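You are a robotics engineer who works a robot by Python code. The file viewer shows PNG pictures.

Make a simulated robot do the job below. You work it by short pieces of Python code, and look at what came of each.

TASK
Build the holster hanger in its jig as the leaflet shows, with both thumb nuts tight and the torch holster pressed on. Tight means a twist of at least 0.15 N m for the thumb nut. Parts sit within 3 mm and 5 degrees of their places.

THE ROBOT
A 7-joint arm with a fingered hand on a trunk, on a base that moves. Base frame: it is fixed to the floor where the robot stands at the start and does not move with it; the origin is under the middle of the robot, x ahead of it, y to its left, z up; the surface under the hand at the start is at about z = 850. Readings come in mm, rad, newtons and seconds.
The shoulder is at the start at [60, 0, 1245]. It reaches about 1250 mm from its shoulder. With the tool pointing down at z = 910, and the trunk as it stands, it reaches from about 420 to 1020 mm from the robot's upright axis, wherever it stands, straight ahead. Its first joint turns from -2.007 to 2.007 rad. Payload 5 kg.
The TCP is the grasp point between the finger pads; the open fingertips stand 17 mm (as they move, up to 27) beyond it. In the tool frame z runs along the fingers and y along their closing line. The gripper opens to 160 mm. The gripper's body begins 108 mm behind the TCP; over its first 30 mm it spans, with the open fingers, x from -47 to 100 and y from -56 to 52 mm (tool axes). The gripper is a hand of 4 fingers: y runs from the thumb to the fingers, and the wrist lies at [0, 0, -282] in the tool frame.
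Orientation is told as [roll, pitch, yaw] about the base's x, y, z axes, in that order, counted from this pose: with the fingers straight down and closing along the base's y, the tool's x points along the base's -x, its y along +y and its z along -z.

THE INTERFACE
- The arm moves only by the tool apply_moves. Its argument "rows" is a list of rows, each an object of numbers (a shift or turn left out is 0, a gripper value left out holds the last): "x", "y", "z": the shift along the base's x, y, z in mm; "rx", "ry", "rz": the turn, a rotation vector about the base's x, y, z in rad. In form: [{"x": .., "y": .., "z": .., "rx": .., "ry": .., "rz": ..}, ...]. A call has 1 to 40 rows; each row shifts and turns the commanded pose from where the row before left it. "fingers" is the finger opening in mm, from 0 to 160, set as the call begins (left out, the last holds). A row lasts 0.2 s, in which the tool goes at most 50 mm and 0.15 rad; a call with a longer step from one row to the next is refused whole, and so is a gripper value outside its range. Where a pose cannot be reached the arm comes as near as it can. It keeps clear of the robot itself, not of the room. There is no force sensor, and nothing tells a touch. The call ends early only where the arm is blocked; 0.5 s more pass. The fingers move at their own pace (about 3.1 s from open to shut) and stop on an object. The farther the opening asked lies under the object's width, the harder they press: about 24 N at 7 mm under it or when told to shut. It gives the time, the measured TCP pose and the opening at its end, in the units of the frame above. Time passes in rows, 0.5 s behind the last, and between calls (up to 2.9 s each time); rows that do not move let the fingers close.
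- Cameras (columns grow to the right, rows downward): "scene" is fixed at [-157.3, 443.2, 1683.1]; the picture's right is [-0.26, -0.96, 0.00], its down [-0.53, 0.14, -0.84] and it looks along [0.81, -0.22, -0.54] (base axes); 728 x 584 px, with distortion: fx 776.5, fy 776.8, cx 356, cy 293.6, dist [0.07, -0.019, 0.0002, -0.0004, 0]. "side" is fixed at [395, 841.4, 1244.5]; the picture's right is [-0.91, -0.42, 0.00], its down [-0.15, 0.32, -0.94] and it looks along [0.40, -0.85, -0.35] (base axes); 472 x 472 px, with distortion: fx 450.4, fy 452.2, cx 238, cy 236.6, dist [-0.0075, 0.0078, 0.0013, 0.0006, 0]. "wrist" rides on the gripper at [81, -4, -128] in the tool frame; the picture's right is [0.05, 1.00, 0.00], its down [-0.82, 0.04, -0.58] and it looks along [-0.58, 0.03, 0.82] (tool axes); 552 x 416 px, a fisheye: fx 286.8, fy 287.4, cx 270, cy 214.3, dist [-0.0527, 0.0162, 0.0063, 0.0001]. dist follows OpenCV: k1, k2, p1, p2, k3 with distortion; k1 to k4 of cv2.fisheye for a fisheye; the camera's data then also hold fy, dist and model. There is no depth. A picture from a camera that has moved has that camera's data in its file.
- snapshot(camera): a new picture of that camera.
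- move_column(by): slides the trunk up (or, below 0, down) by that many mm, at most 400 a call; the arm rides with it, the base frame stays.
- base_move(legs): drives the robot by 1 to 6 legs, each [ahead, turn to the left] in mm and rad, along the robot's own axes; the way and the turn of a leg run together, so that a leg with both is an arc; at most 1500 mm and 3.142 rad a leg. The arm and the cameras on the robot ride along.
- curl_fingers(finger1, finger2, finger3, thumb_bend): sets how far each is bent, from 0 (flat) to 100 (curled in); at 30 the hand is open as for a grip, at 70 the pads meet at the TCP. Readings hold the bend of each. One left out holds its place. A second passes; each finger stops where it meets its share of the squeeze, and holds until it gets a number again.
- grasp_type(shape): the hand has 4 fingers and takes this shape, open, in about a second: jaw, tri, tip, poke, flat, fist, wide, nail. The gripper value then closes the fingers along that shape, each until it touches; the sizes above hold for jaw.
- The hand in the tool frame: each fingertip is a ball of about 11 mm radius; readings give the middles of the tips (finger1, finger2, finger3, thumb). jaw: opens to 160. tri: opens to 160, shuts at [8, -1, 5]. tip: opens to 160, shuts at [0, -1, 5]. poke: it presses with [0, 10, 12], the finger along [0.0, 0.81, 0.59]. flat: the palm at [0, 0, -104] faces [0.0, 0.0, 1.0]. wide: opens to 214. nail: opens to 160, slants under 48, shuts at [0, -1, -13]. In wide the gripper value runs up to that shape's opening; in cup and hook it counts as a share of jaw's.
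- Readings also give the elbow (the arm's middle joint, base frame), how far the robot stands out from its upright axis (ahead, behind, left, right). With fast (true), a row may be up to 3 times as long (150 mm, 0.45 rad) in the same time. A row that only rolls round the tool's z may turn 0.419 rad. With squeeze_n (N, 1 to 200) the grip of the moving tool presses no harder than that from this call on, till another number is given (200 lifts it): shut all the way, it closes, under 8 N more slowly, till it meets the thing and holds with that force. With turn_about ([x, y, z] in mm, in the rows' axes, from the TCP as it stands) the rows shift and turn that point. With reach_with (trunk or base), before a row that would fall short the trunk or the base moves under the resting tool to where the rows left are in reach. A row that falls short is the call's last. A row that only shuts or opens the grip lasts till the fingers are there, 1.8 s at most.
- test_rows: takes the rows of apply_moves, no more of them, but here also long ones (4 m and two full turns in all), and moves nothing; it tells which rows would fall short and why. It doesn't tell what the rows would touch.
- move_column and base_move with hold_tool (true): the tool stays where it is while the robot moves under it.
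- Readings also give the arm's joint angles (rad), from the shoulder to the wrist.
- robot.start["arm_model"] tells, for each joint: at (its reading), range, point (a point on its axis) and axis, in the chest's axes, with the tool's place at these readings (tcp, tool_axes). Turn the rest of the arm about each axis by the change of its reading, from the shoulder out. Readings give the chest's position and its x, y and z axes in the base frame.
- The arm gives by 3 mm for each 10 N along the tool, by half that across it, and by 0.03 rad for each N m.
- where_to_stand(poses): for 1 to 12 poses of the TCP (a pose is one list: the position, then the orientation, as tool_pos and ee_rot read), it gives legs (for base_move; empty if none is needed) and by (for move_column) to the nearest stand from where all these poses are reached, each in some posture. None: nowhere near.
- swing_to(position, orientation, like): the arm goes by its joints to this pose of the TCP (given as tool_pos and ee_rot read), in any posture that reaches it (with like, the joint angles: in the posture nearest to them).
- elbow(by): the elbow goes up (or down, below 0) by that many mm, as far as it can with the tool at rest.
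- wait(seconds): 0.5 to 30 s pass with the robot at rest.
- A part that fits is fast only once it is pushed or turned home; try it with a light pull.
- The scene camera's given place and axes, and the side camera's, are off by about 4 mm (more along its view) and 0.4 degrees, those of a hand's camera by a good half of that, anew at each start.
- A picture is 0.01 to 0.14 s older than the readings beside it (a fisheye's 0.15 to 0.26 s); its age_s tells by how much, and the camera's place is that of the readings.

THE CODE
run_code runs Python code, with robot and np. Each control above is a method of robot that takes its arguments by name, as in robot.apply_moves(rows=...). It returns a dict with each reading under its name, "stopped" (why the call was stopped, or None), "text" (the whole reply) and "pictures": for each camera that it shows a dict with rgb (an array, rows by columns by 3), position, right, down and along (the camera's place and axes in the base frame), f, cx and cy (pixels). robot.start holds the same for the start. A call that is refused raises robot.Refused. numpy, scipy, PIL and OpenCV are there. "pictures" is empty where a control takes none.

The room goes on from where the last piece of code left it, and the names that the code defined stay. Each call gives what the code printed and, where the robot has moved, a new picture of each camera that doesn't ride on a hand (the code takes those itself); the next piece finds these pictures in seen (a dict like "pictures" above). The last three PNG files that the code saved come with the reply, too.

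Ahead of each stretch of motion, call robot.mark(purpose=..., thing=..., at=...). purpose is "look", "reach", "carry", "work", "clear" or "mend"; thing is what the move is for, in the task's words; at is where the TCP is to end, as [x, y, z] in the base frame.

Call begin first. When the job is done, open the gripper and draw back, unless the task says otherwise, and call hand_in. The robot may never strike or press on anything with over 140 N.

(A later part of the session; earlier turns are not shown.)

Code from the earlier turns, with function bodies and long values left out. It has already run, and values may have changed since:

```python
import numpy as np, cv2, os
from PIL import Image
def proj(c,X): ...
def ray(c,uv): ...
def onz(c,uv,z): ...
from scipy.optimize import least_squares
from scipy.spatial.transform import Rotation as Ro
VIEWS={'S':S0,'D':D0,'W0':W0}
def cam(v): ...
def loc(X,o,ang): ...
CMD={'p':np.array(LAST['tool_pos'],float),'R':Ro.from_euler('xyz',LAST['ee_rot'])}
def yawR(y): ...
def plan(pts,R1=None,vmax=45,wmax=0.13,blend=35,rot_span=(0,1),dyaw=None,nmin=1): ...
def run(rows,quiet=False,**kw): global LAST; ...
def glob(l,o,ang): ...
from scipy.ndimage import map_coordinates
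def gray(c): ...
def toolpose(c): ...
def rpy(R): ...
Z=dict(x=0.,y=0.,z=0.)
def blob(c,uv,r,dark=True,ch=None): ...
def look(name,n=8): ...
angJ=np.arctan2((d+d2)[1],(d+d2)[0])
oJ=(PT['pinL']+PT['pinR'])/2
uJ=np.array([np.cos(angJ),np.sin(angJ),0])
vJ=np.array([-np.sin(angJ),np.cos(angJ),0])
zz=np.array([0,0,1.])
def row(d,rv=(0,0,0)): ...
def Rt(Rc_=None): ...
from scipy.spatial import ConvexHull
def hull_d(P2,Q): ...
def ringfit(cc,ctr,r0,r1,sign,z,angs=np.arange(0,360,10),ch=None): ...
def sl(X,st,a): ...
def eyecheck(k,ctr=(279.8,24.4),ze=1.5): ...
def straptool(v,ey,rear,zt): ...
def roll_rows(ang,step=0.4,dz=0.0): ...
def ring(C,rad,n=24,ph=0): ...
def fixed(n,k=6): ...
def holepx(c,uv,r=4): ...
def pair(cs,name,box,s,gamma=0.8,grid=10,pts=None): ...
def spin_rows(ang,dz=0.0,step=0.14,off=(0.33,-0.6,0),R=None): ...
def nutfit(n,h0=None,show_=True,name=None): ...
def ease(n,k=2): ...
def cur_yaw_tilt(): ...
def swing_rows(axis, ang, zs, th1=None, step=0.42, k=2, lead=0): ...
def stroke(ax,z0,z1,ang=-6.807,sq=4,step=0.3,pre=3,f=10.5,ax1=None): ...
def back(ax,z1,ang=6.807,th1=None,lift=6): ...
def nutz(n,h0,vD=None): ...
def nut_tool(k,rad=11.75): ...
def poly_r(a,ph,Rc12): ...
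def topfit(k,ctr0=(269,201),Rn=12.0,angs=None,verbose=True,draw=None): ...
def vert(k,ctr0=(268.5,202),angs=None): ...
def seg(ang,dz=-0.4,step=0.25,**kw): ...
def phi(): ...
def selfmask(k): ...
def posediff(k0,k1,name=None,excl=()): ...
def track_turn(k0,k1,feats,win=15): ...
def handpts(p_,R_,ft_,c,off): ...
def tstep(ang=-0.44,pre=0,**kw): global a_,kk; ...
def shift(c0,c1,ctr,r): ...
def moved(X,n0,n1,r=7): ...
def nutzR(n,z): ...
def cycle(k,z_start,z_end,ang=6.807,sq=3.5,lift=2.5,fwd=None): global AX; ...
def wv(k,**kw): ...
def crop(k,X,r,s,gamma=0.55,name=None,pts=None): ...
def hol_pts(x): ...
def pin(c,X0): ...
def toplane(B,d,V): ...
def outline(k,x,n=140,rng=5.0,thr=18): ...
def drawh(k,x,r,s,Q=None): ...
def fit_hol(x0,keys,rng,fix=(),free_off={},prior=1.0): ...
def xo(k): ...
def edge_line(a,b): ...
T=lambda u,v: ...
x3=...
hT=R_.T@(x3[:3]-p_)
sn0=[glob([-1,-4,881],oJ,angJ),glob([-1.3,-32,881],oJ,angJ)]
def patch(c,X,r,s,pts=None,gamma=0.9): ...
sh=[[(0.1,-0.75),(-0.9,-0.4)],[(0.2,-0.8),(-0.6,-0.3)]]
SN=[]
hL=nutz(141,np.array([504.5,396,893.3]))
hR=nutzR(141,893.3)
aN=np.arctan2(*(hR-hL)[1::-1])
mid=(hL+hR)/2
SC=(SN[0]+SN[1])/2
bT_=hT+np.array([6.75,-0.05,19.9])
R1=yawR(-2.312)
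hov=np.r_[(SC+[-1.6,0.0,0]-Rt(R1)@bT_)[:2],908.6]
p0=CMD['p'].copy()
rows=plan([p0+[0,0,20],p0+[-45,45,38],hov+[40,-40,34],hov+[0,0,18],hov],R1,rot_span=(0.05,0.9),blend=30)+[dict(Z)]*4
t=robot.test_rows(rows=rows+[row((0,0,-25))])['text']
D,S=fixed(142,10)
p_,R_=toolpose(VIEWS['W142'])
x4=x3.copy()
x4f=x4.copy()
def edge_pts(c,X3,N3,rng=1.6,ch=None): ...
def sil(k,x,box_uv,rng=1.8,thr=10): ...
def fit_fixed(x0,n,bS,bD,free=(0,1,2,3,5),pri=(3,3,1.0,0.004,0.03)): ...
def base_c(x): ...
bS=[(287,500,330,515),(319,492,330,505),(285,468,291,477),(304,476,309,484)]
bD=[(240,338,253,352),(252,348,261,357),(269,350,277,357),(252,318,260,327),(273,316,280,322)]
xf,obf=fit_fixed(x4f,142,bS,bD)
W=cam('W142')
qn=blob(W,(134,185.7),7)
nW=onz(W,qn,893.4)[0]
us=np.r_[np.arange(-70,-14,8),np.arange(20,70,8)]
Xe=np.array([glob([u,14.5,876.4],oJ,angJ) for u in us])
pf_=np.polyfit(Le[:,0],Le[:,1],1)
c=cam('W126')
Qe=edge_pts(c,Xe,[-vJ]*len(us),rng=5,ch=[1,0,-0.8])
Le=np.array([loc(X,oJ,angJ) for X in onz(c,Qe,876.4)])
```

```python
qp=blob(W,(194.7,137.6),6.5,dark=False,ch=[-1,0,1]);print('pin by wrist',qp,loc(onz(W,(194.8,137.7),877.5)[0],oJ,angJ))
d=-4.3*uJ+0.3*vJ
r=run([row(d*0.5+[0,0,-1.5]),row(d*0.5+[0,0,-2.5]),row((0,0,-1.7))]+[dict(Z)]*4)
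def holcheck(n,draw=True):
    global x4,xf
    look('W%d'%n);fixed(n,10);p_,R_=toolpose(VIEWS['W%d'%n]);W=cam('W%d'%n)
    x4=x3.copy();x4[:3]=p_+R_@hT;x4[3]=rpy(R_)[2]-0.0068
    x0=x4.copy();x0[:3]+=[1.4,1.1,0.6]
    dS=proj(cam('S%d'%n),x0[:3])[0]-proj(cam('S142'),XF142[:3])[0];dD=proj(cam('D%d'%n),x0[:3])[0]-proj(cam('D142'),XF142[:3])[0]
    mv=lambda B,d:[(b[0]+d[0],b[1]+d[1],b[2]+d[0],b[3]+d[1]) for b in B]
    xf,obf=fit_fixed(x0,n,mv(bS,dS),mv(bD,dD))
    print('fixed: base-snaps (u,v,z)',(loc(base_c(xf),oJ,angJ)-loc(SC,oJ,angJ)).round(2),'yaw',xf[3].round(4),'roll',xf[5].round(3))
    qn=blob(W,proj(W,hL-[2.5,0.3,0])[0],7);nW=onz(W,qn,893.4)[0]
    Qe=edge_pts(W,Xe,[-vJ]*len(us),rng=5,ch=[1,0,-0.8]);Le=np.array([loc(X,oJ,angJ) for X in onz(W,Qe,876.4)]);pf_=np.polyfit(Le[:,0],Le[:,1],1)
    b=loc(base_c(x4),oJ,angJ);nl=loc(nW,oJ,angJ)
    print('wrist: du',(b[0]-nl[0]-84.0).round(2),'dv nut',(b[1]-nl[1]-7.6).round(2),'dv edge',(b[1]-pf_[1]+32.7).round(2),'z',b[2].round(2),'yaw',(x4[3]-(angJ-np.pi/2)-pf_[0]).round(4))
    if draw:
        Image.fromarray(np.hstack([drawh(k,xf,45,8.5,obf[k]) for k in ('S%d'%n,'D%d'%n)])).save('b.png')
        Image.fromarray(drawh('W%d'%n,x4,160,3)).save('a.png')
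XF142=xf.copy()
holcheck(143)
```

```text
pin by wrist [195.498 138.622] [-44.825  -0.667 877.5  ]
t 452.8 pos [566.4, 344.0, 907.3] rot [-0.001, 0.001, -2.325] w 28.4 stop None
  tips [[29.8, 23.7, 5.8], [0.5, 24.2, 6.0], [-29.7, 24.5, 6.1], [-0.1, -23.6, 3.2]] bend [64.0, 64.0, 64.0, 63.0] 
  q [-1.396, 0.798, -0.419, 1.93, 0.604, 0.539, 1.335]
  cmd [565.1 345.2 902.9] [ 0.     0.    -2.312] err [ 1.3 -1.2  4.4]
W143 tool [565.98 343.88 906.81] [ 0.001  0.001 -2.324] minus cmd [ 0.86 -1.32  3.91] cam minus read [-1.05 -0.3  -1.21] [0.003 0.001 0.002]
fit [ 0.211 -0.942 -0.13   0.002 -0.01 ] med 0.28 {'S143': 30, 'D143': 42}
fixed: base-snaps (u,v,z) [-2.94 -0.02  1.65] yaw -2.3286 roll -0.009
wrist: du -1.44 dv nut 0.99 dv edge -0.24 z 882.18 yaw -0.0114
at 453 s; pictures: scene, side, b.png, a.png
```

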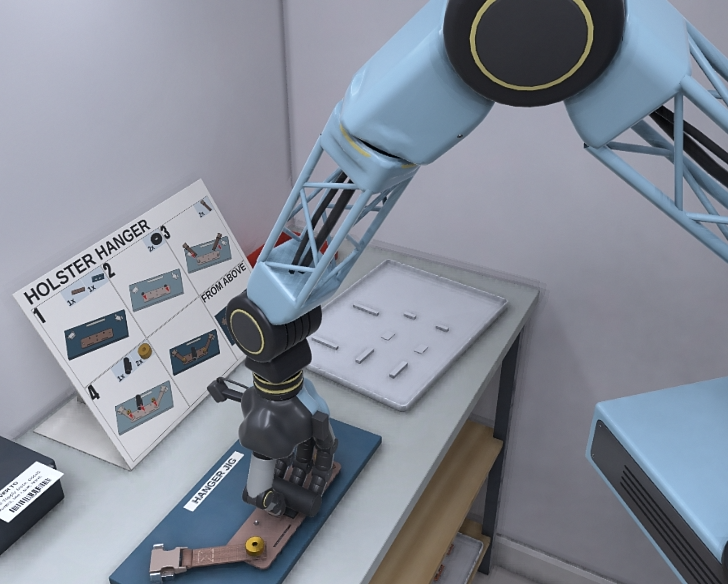

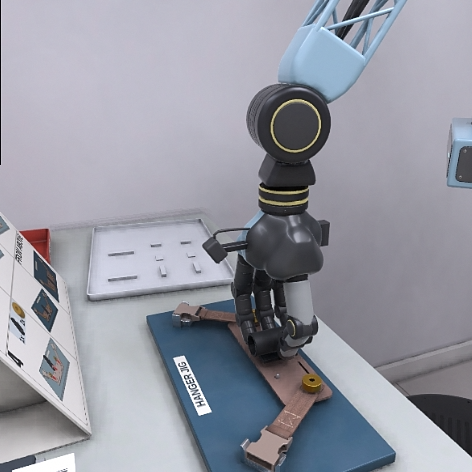

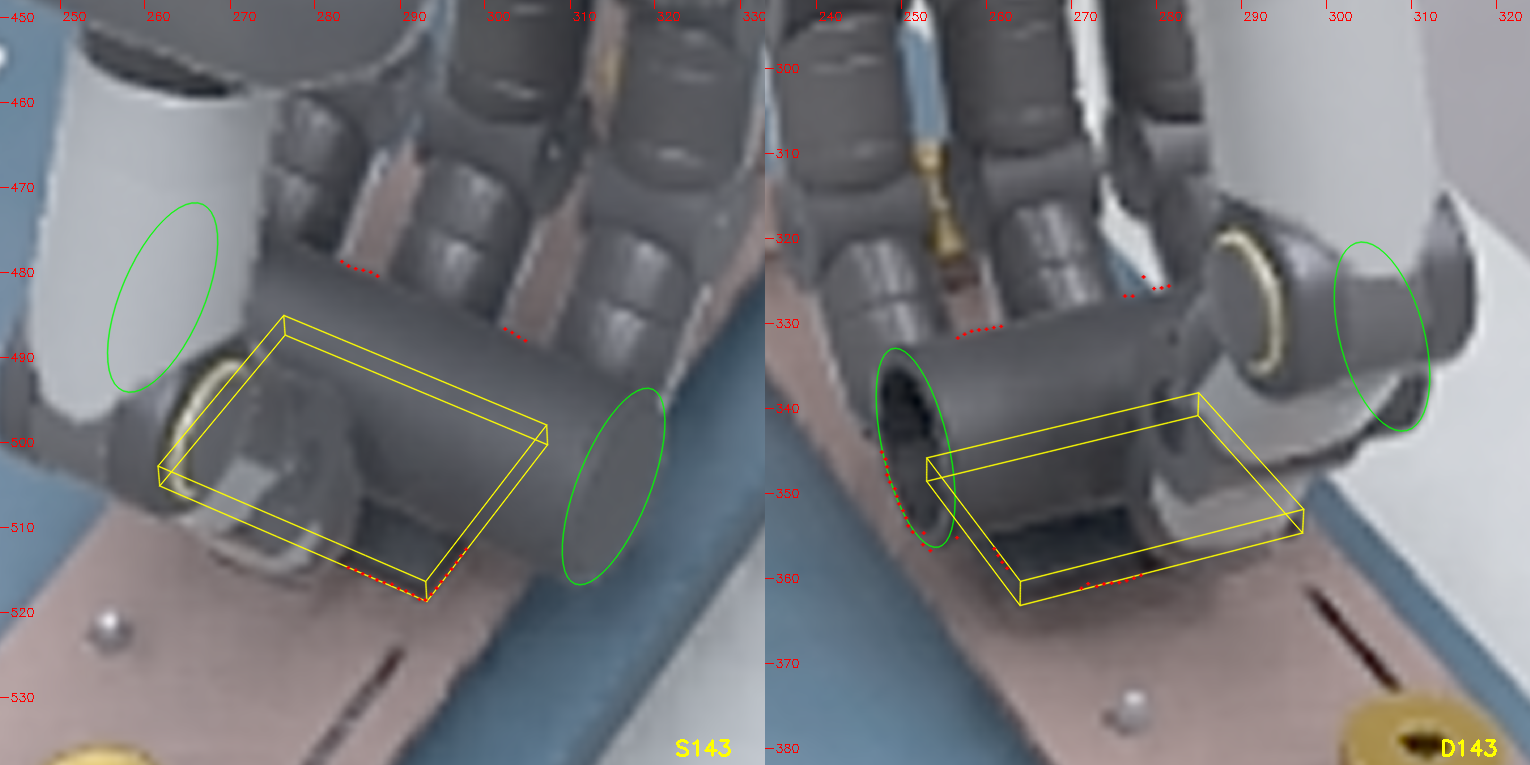

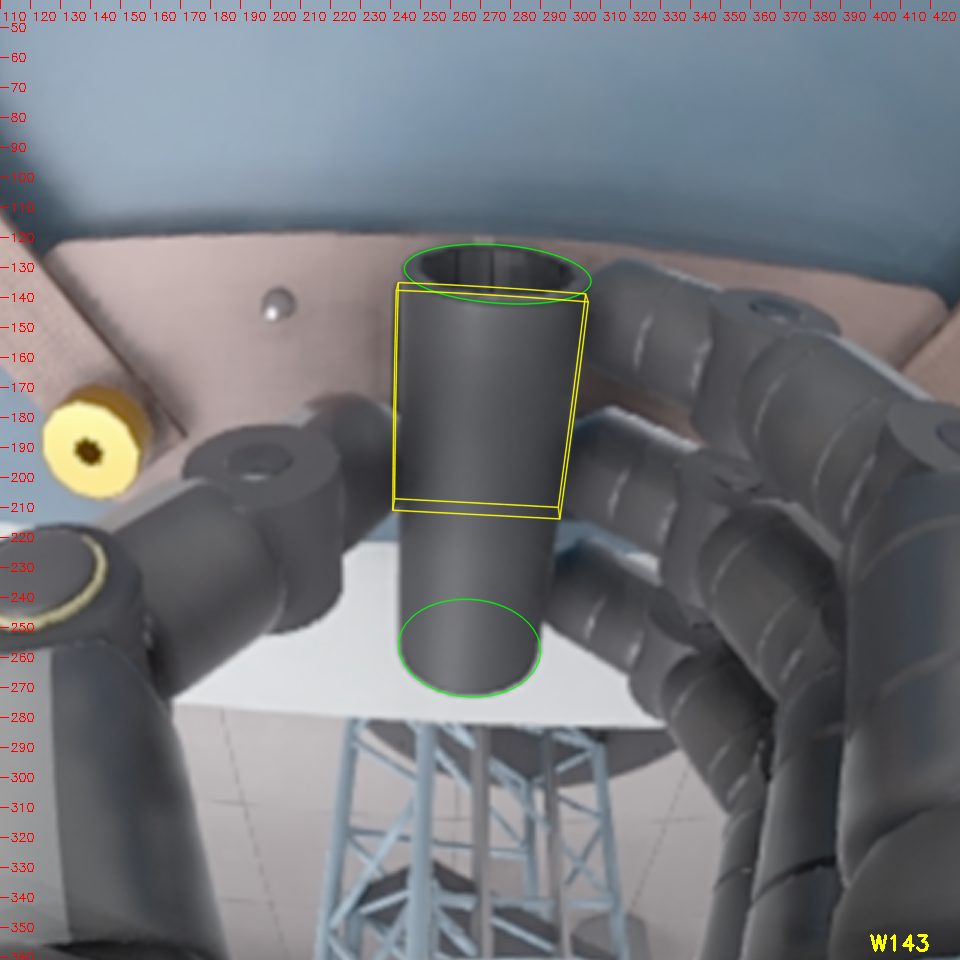

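```python
print(shift(cam('S141'),cam('S143'),(254.3,544),10),shift(cam('D141'),cam('D143'),(312,381),10))
r=run([row(2.0*uJ+[0,0,-0.2]),row(1.1*uJ+[0,0,-0.3])]+[dict(Z)]*4)
holcheck(144)
print(shift(cam('S141'),cam('S144'),(254.3,544),10),shift(cam('D141'),cam('D144'),(312,381),10))
```

```text
[-0.072 -0.003] [-0.024  0.003]
t 454.1 pos [568.6, 342.0, 906.6] rot [-0.001, 0.001, -2.325] w 28.4 stop None
  tips [[29.8, 23.7, 5.8], [0.5, 24.2, 6.0], [-29.7, 24.5, 6.1], [-0.1, -23.6, 3.2]] bend [64.0, 64.0, 64.0, 63.0] 
  q [-1.393, 0.799, -0.419, 1.93, 0.604, 0.538, 1.33]
  cmd [567.4 343.1 902.4] [ 0.     0.    -2.312] err [ 1.2 -1.1  4.2]
W144 tool [568.19 341.69 906.32] [-0.     0.001 -2.324] minus cmd [ 0.81 -1.39  3.92] cam minus read [-1.02 -0.79 -0.71] [0.002 0.    0.002]
fit [-0.037 -0.214 -0.2    0.001 -0.001] med 0.28 {'S144': 30, 'D144': 43}
fixed: base-snaps (u,v,z) [-0.34  0.26  1.09] yaw -2.3294 roll -0.001
wrist: du 1.24 dv nut 1.26 dv edge -0.07 z 881.68 yaw -0.0113
[-0.085  0.015] [-0.023  0.004]
at 454 s; pictures: scene, side, b.png, a.png
```

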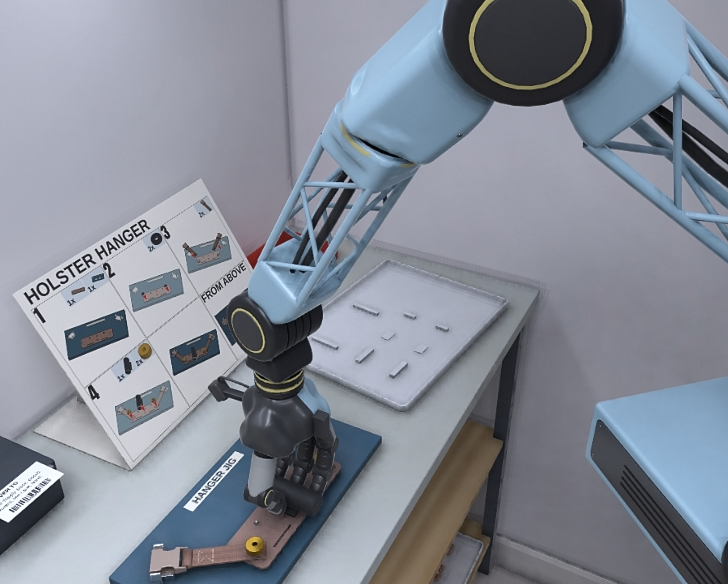

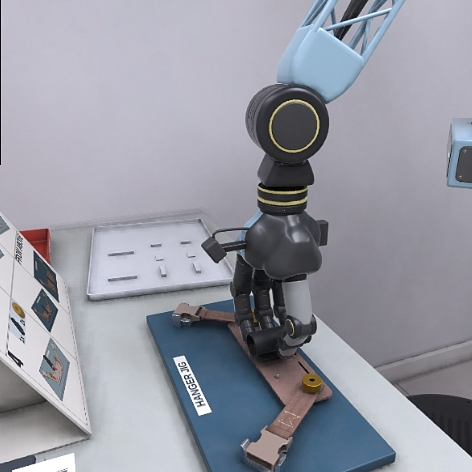

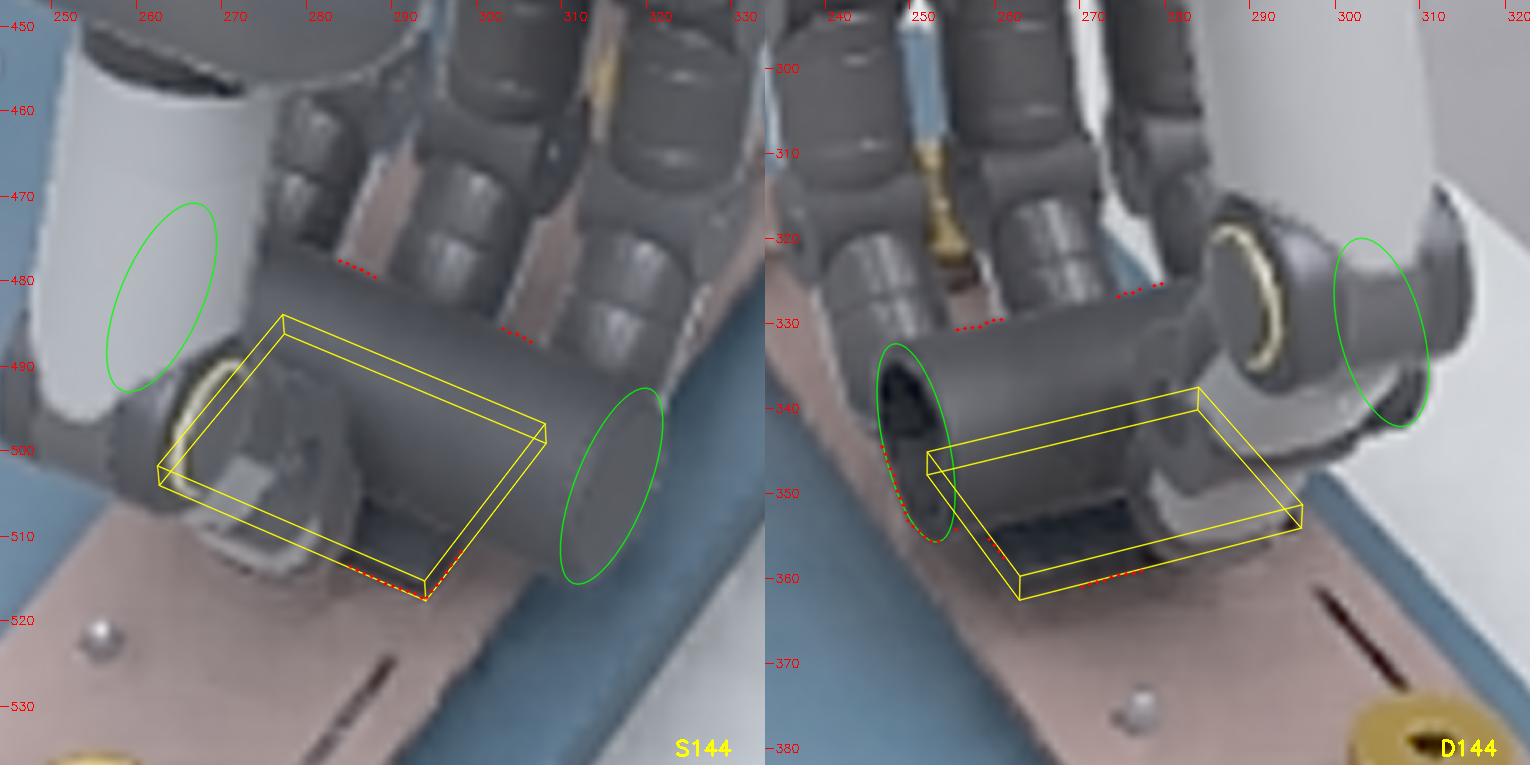

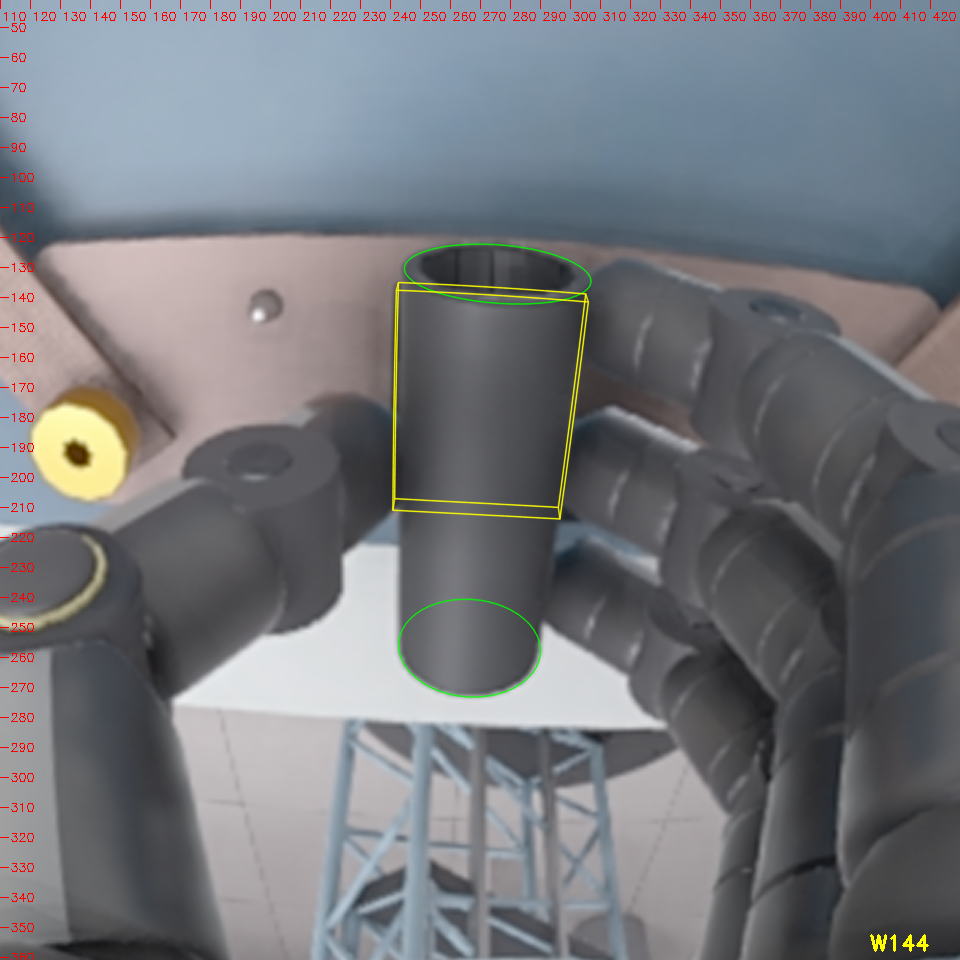

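```python
robot.mark(purpose='work',thing='torch holster',at=[568.2,341.7,900.7])
r=run([row((0,0,-1.3))]*5+[dict(Z)]*4)
holcheck(145)
print(shift(cam('S141'),cam('S145'),(254.3,544),10),shift(cam('D141'),cam('D145'),(312,381),10))
```

```text
t 456.0 pos [567.8, 343.1, 901.0] rot [-0.001, 0.001, -2.325] w 28.5 stop None
  tips [[29.6, 24.4, 5.1], [-0.5, 23.8, 4.9], [-29.7, 24.5, 6.1], [-0.1, -23.6, 3.2]] bend [64.0, 64.0, 64.0, 63.0] 
  q [-1.386, 0.806, -0.412, 1.929, 0.609, 0.529, 1.326]
  cmd [567.4 343.1 895.9] [ 0.     0.    -2.312] err [0.4 0.  5.1]
W145 tool [567.55 342.29 901.43] [-0.002  0.001 -2.323] minus cmd [ 0.17 -0.78  5.53] cam minus read [-0.63 -2.02  1.06] [-0.001  0.001  0.003]
fit [ 0.871 -1.316 -0.704 -0.     0.004] med 0.28 {'S145': 29, 'D145': 48}
fixed: base-snaps (u,v,z) [ 0.32  0.07 -4.31] yaw -2.3305 roll 0.005
wrist: du 1.85 dv nut 1.38 dv edge -0.34 z 876.79 yaw -0.0118
[-0.133 -0.029] [-0.04  -0.012]
at 456 s; pictures: scene, side, b.png, a.png
```

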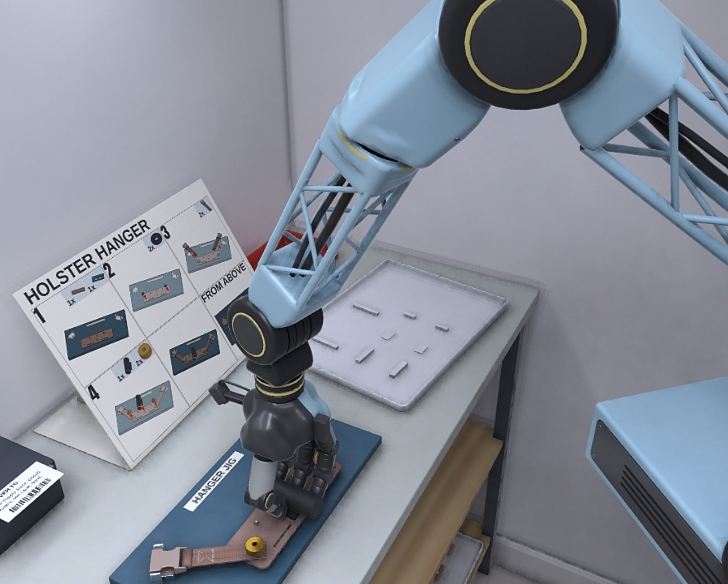

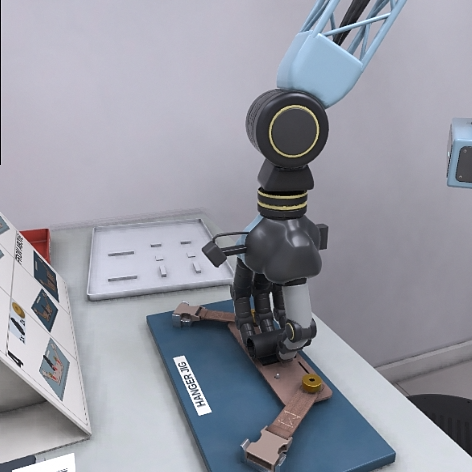

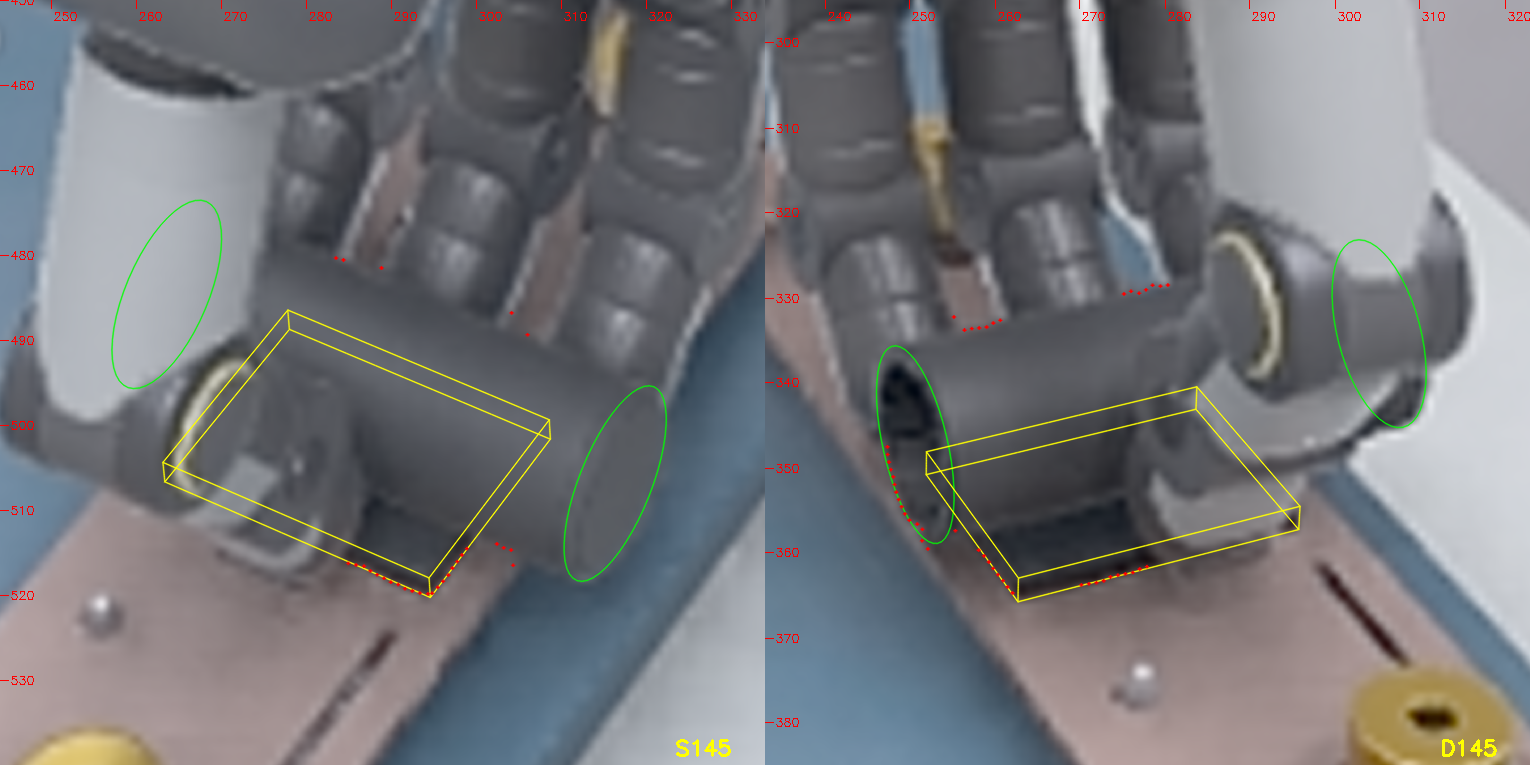

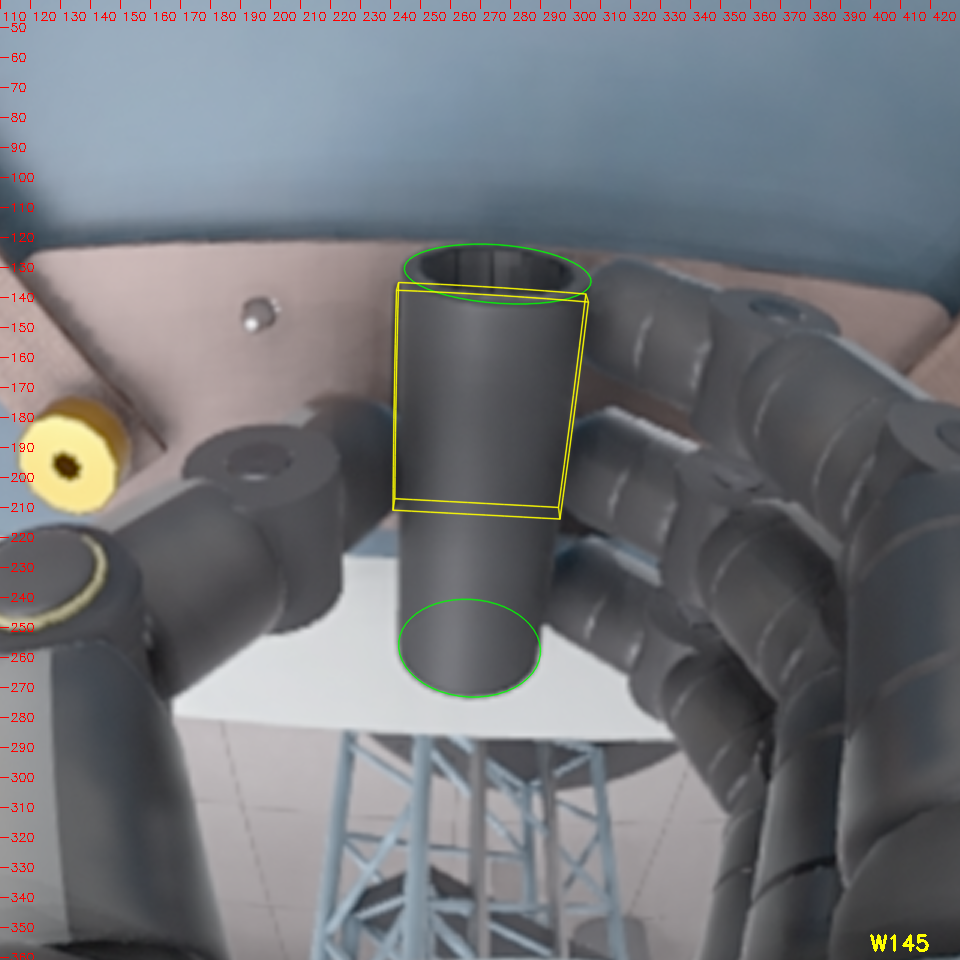

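```python
r=run([row((0,0,-1.5))]*6+[dict(Z)]*4)
holcheck(146)
print(shift(cam('S141'),cam('S146'),(254.3,544),10),shift(cam('D141'),cam('D146'),(312,381),10))
```

```text
t 458.1 pos [568.0, 340.9, 895.9] rot [0.006, 0.005, -2.328] w 28.4 stop None
  tips [[30.2, 21.9, 3.5], [-0.1, 21.2, 4.0], [-29.7, 21.9, 5.0], [-0.1, -23.6, 3.2]] bend [65.0, 65.0, 65.0, 64.0] 
  q [-1.389, 0.817, -0.41, 1.929, 0.611, 0.518, 1.33]
  cmd [567.4 343.1 886.9] [ 0.     0.    -2.312] err [ 0.6 -2.2  9. ]
W146 tool [568.08 341.37 895.69] [ 0.006  0.005 -2.325] minus cmd [ 0.7  -1.7   8.79] cam minus read [ 0.21  1.17 -0.53] [-0.    -0.001  0.004]
fit [-3.752  3.184  3.12   0.002 -0.058] med 1.32 {'S146': 16, 'D146': 25}
fixed: base-snaps (u,v,z) [-6.32 -0.1  -6.2 ] yaw -2.3306 roll -0.057
wrist: du 2.44 dv nut 0.99 dv edge -0.64 z 871.05 yaw -0.0137
[-0.243  0.03 ] [-0.001  0.01 ]
at 458 s; pictures: scene, side, b.png, a.png
```

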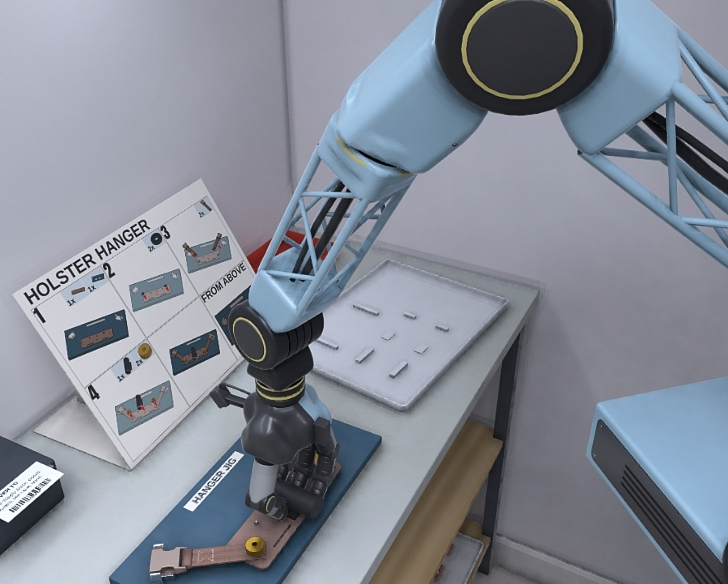

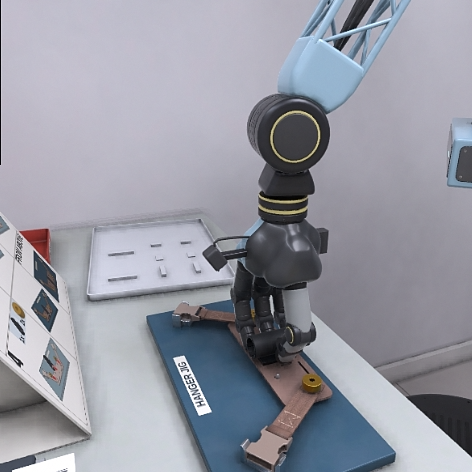

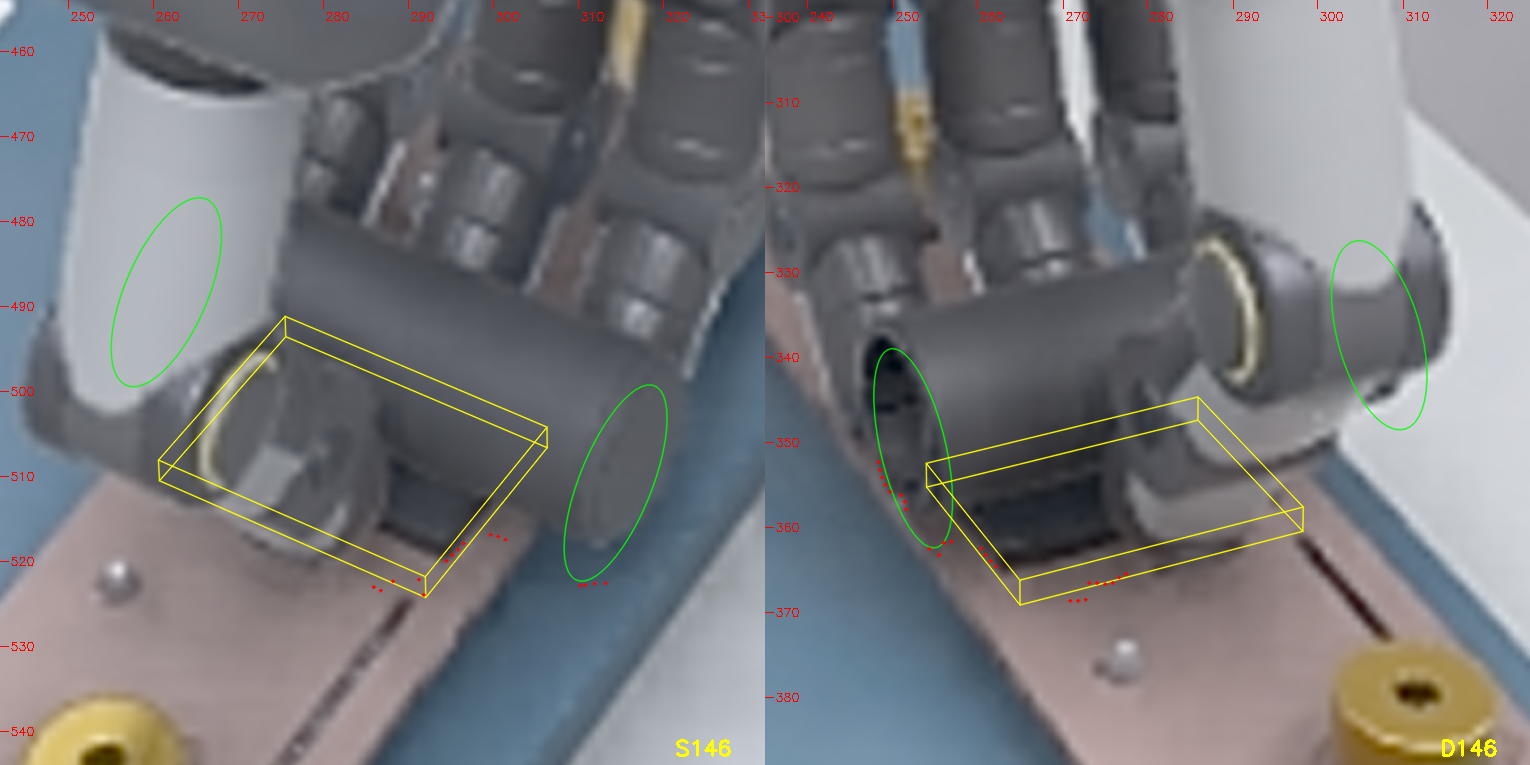

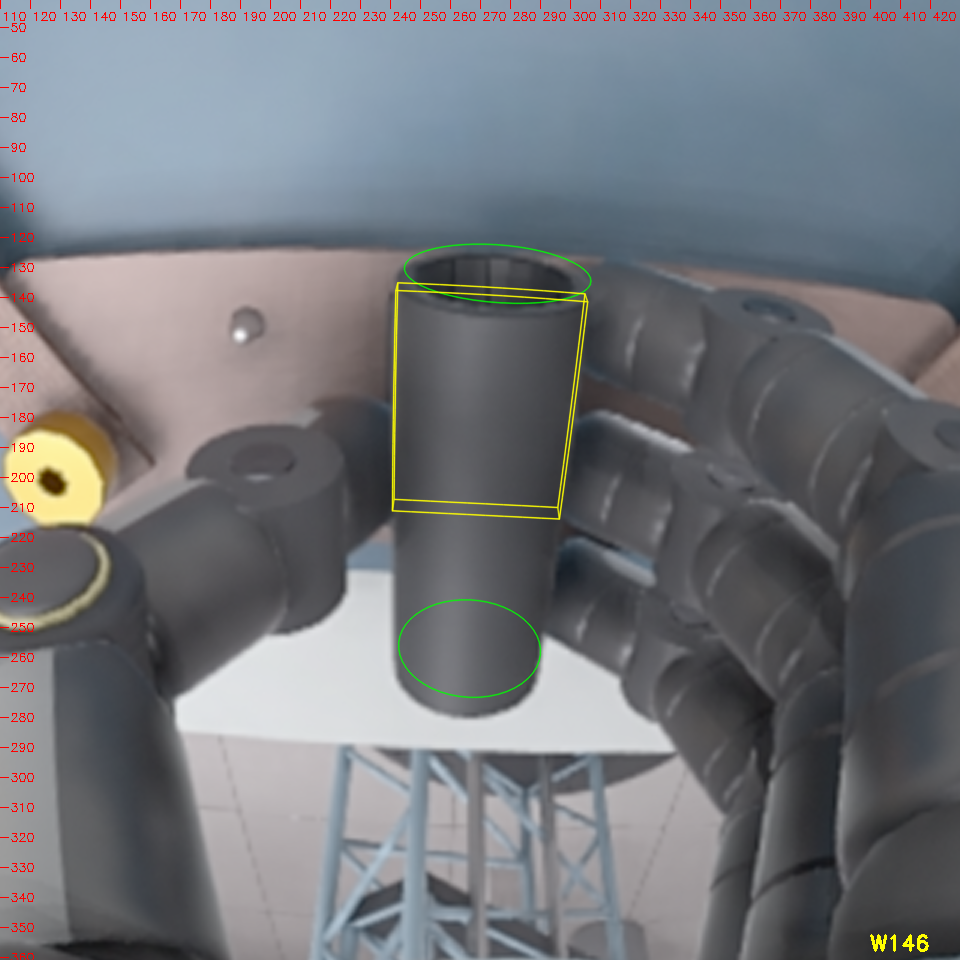

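```python
def refit(n,x0,free=(0,1,2,3,4,5),pri=(2,2,2,0.02,0.02,0.04),bS_=None,bD_=None):
    dS=proj(cam('S%d'%n),x0[:3])[0]-proj(cam('S142'),XF142[:3])[0];dD=proj(cam('D%d'%n),x0[:3])[0]-proj(cam('D142'),XF142[:3])[0]
    mv=lambda B,d:[(b[0]+d[0],b[1]+d[1],b[2]+d[0],b[3]+d[1]) for b in B]
    x,ob=fit_fixed(x0,n,bS_ or mv(bS,dS),bD_ or mv(bD,dD),free=free,pri=pri)
    print(n,'base-snaps (u,v)',(loc(base_c(x),oJ,angJ)-loc(SC,oJ,angJ)).round(2)[:2],'base z',base_c(x)[2].round(2),'yaw/pitch/roll',x[3:6].round(3));return x,ob
xN=x3.copy();xN[3:6]=[-2.328,0,0];xN[:3]=SC+6.75*np.array([np.cos(-2.328),np.sin(-2.328),0]);xN[2]=876.4+19.89
xa,oa=refit(145,xN);xb,ob_=refit(146,xN)
pair([cam('D145'),cam('D146')],'a.png',(240,325,295,375),14,gamma=0.5,grid=5)
pair([cam('S145'),cam('S146')],'b.png',(275,480,330,530),14,gamma=0.5,grid=5)
```

```text
fit [ 0.331 -0.17   0.188 -0.007 -0.005 -0.004] med 0.3 {'S145': 31, 'D145': 48}
145 base-snaps (u,v) [0.33 0.01] base z 876.56 yaw/pitch/roll [-2.335 -0.005 -0.004]
fit [ 0.885 -0.412 -0.062  0.006  0.006 -0.018] med 0.31 {'S146': 27, 'D146': 48}
146 base-snaps (u,v) [0.53 0.42] base z 876.38 yaw/pitch/roll [-2.322  0.006 -0.018]
at 458 s; pictures: a.png, b.png
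```

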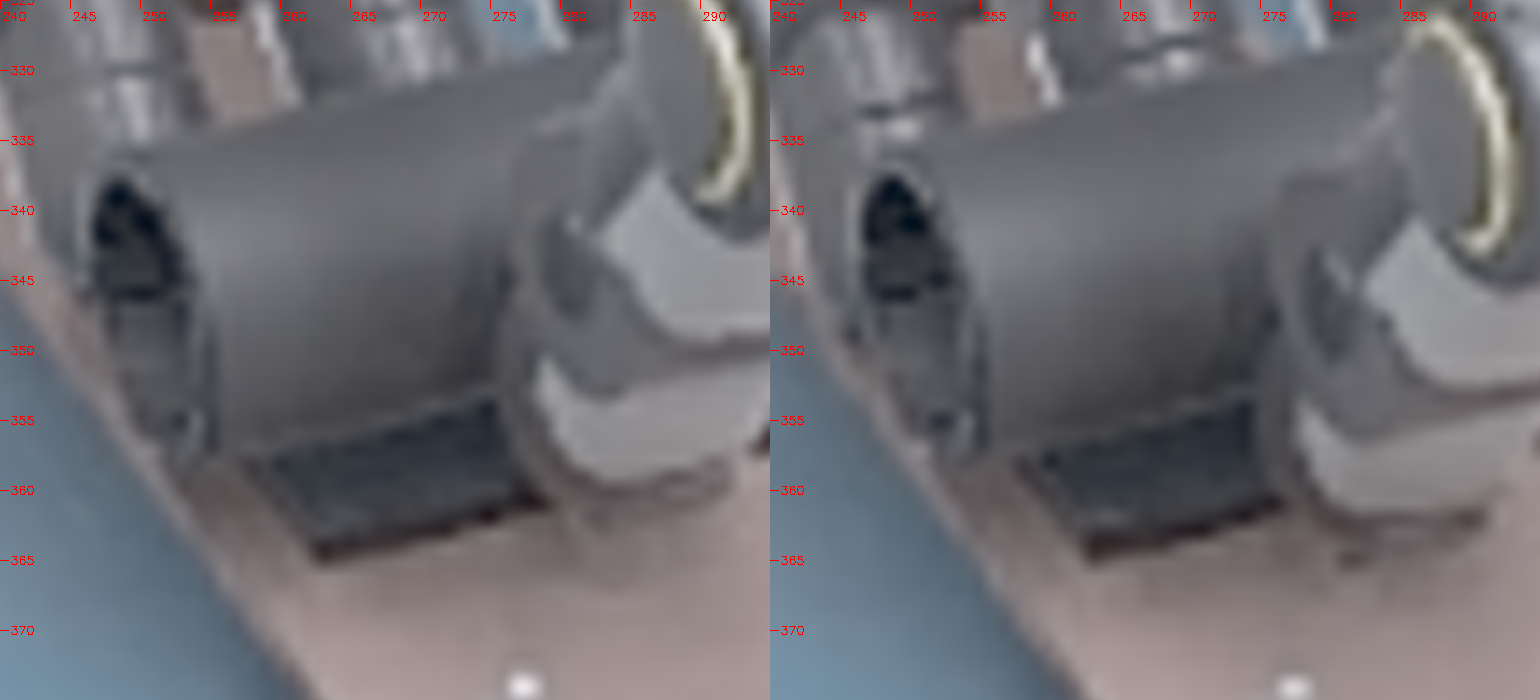

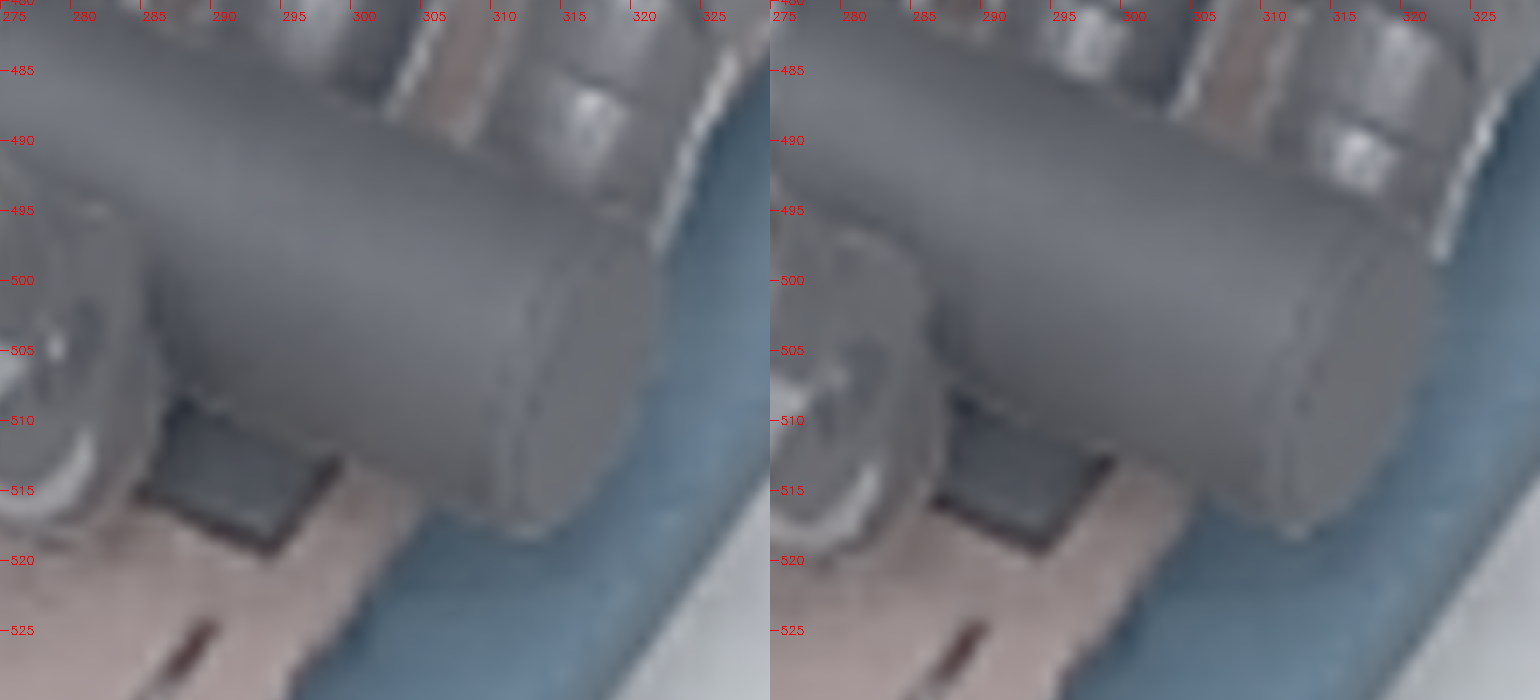

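```python
robot.mark(purpose='work',thing='torch holster',at=[568,341.5,898.5])
r=run([row((0,0,2.5)),row((0,0,2.5)),row((0,0,1.5)),row((0,0,1.2))]+[dict(Z)]*4)
look('W147');D,S=fixed(147,10)
print('left nut',shift(cam('S146'),S,(254.3,544),10),shift(cam('D146'),D,(312,381),10))
print('slot end',shift(cam('S146'),S,(288,526),4),shift(cam('D146'),D,(300,364),5))
print('base corner',shift(cam('S146'),S,(295,517),4),shift(cam('D146'),D,(263,362),4))
print('tube end',shift(cam('S146'),S,(314,514),5),shift(cam('D146'),D,(249,344),7))
pair([cam('D146'),cam('D147')],'a.png',(235,320,340,410),7,gamma=0.6,grid=10)
pair([cam('S146'),cam('S147')],'b.png',(235,470,335,572),7,gamma=0.6,grid=10)
```

```text
t 459.8 pos [568.5, 341.2, 898.6] rot [0.001, 0.002, -2.324] w 27.3 stop None
  tips [[30.4, 22.0, 5.1], [0.2, 22.3, 4.8], [-29.7, 21.9, 5.0], [-0.5, -23.1, 3.5]] bend [65.0, 65.0, 65.0, 64.0] 
  q [-1.386, 0.81, -0.408, 1.932, 0.609, 0.522, 1.326]
  cmd [567.4 343.1 894.6] [ 0.     0.    -2.312] err [ 1.1 -1.9  4. ]
W147 tool [567.6  341.29 898.45] [ 0.002  0.002 -2.323] minus cmd [ 0.22 -1.78  3.85] cam minus read [-2.26  0.22 -0.37] [0.001 0.    0.001]
left nut [ 0.055 -1.163] [ 0.504 -1.9  ]
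slot end [-0.098 -0.688] [ 0.81  -1.361]
base corner [ 0.196 -0.868] [ 0.344 -1.227]
tube end [ 0.286 -0.709] [ 0.515 -1.298]
at 460 s; pictures: scene, side, a.png, b.png
```

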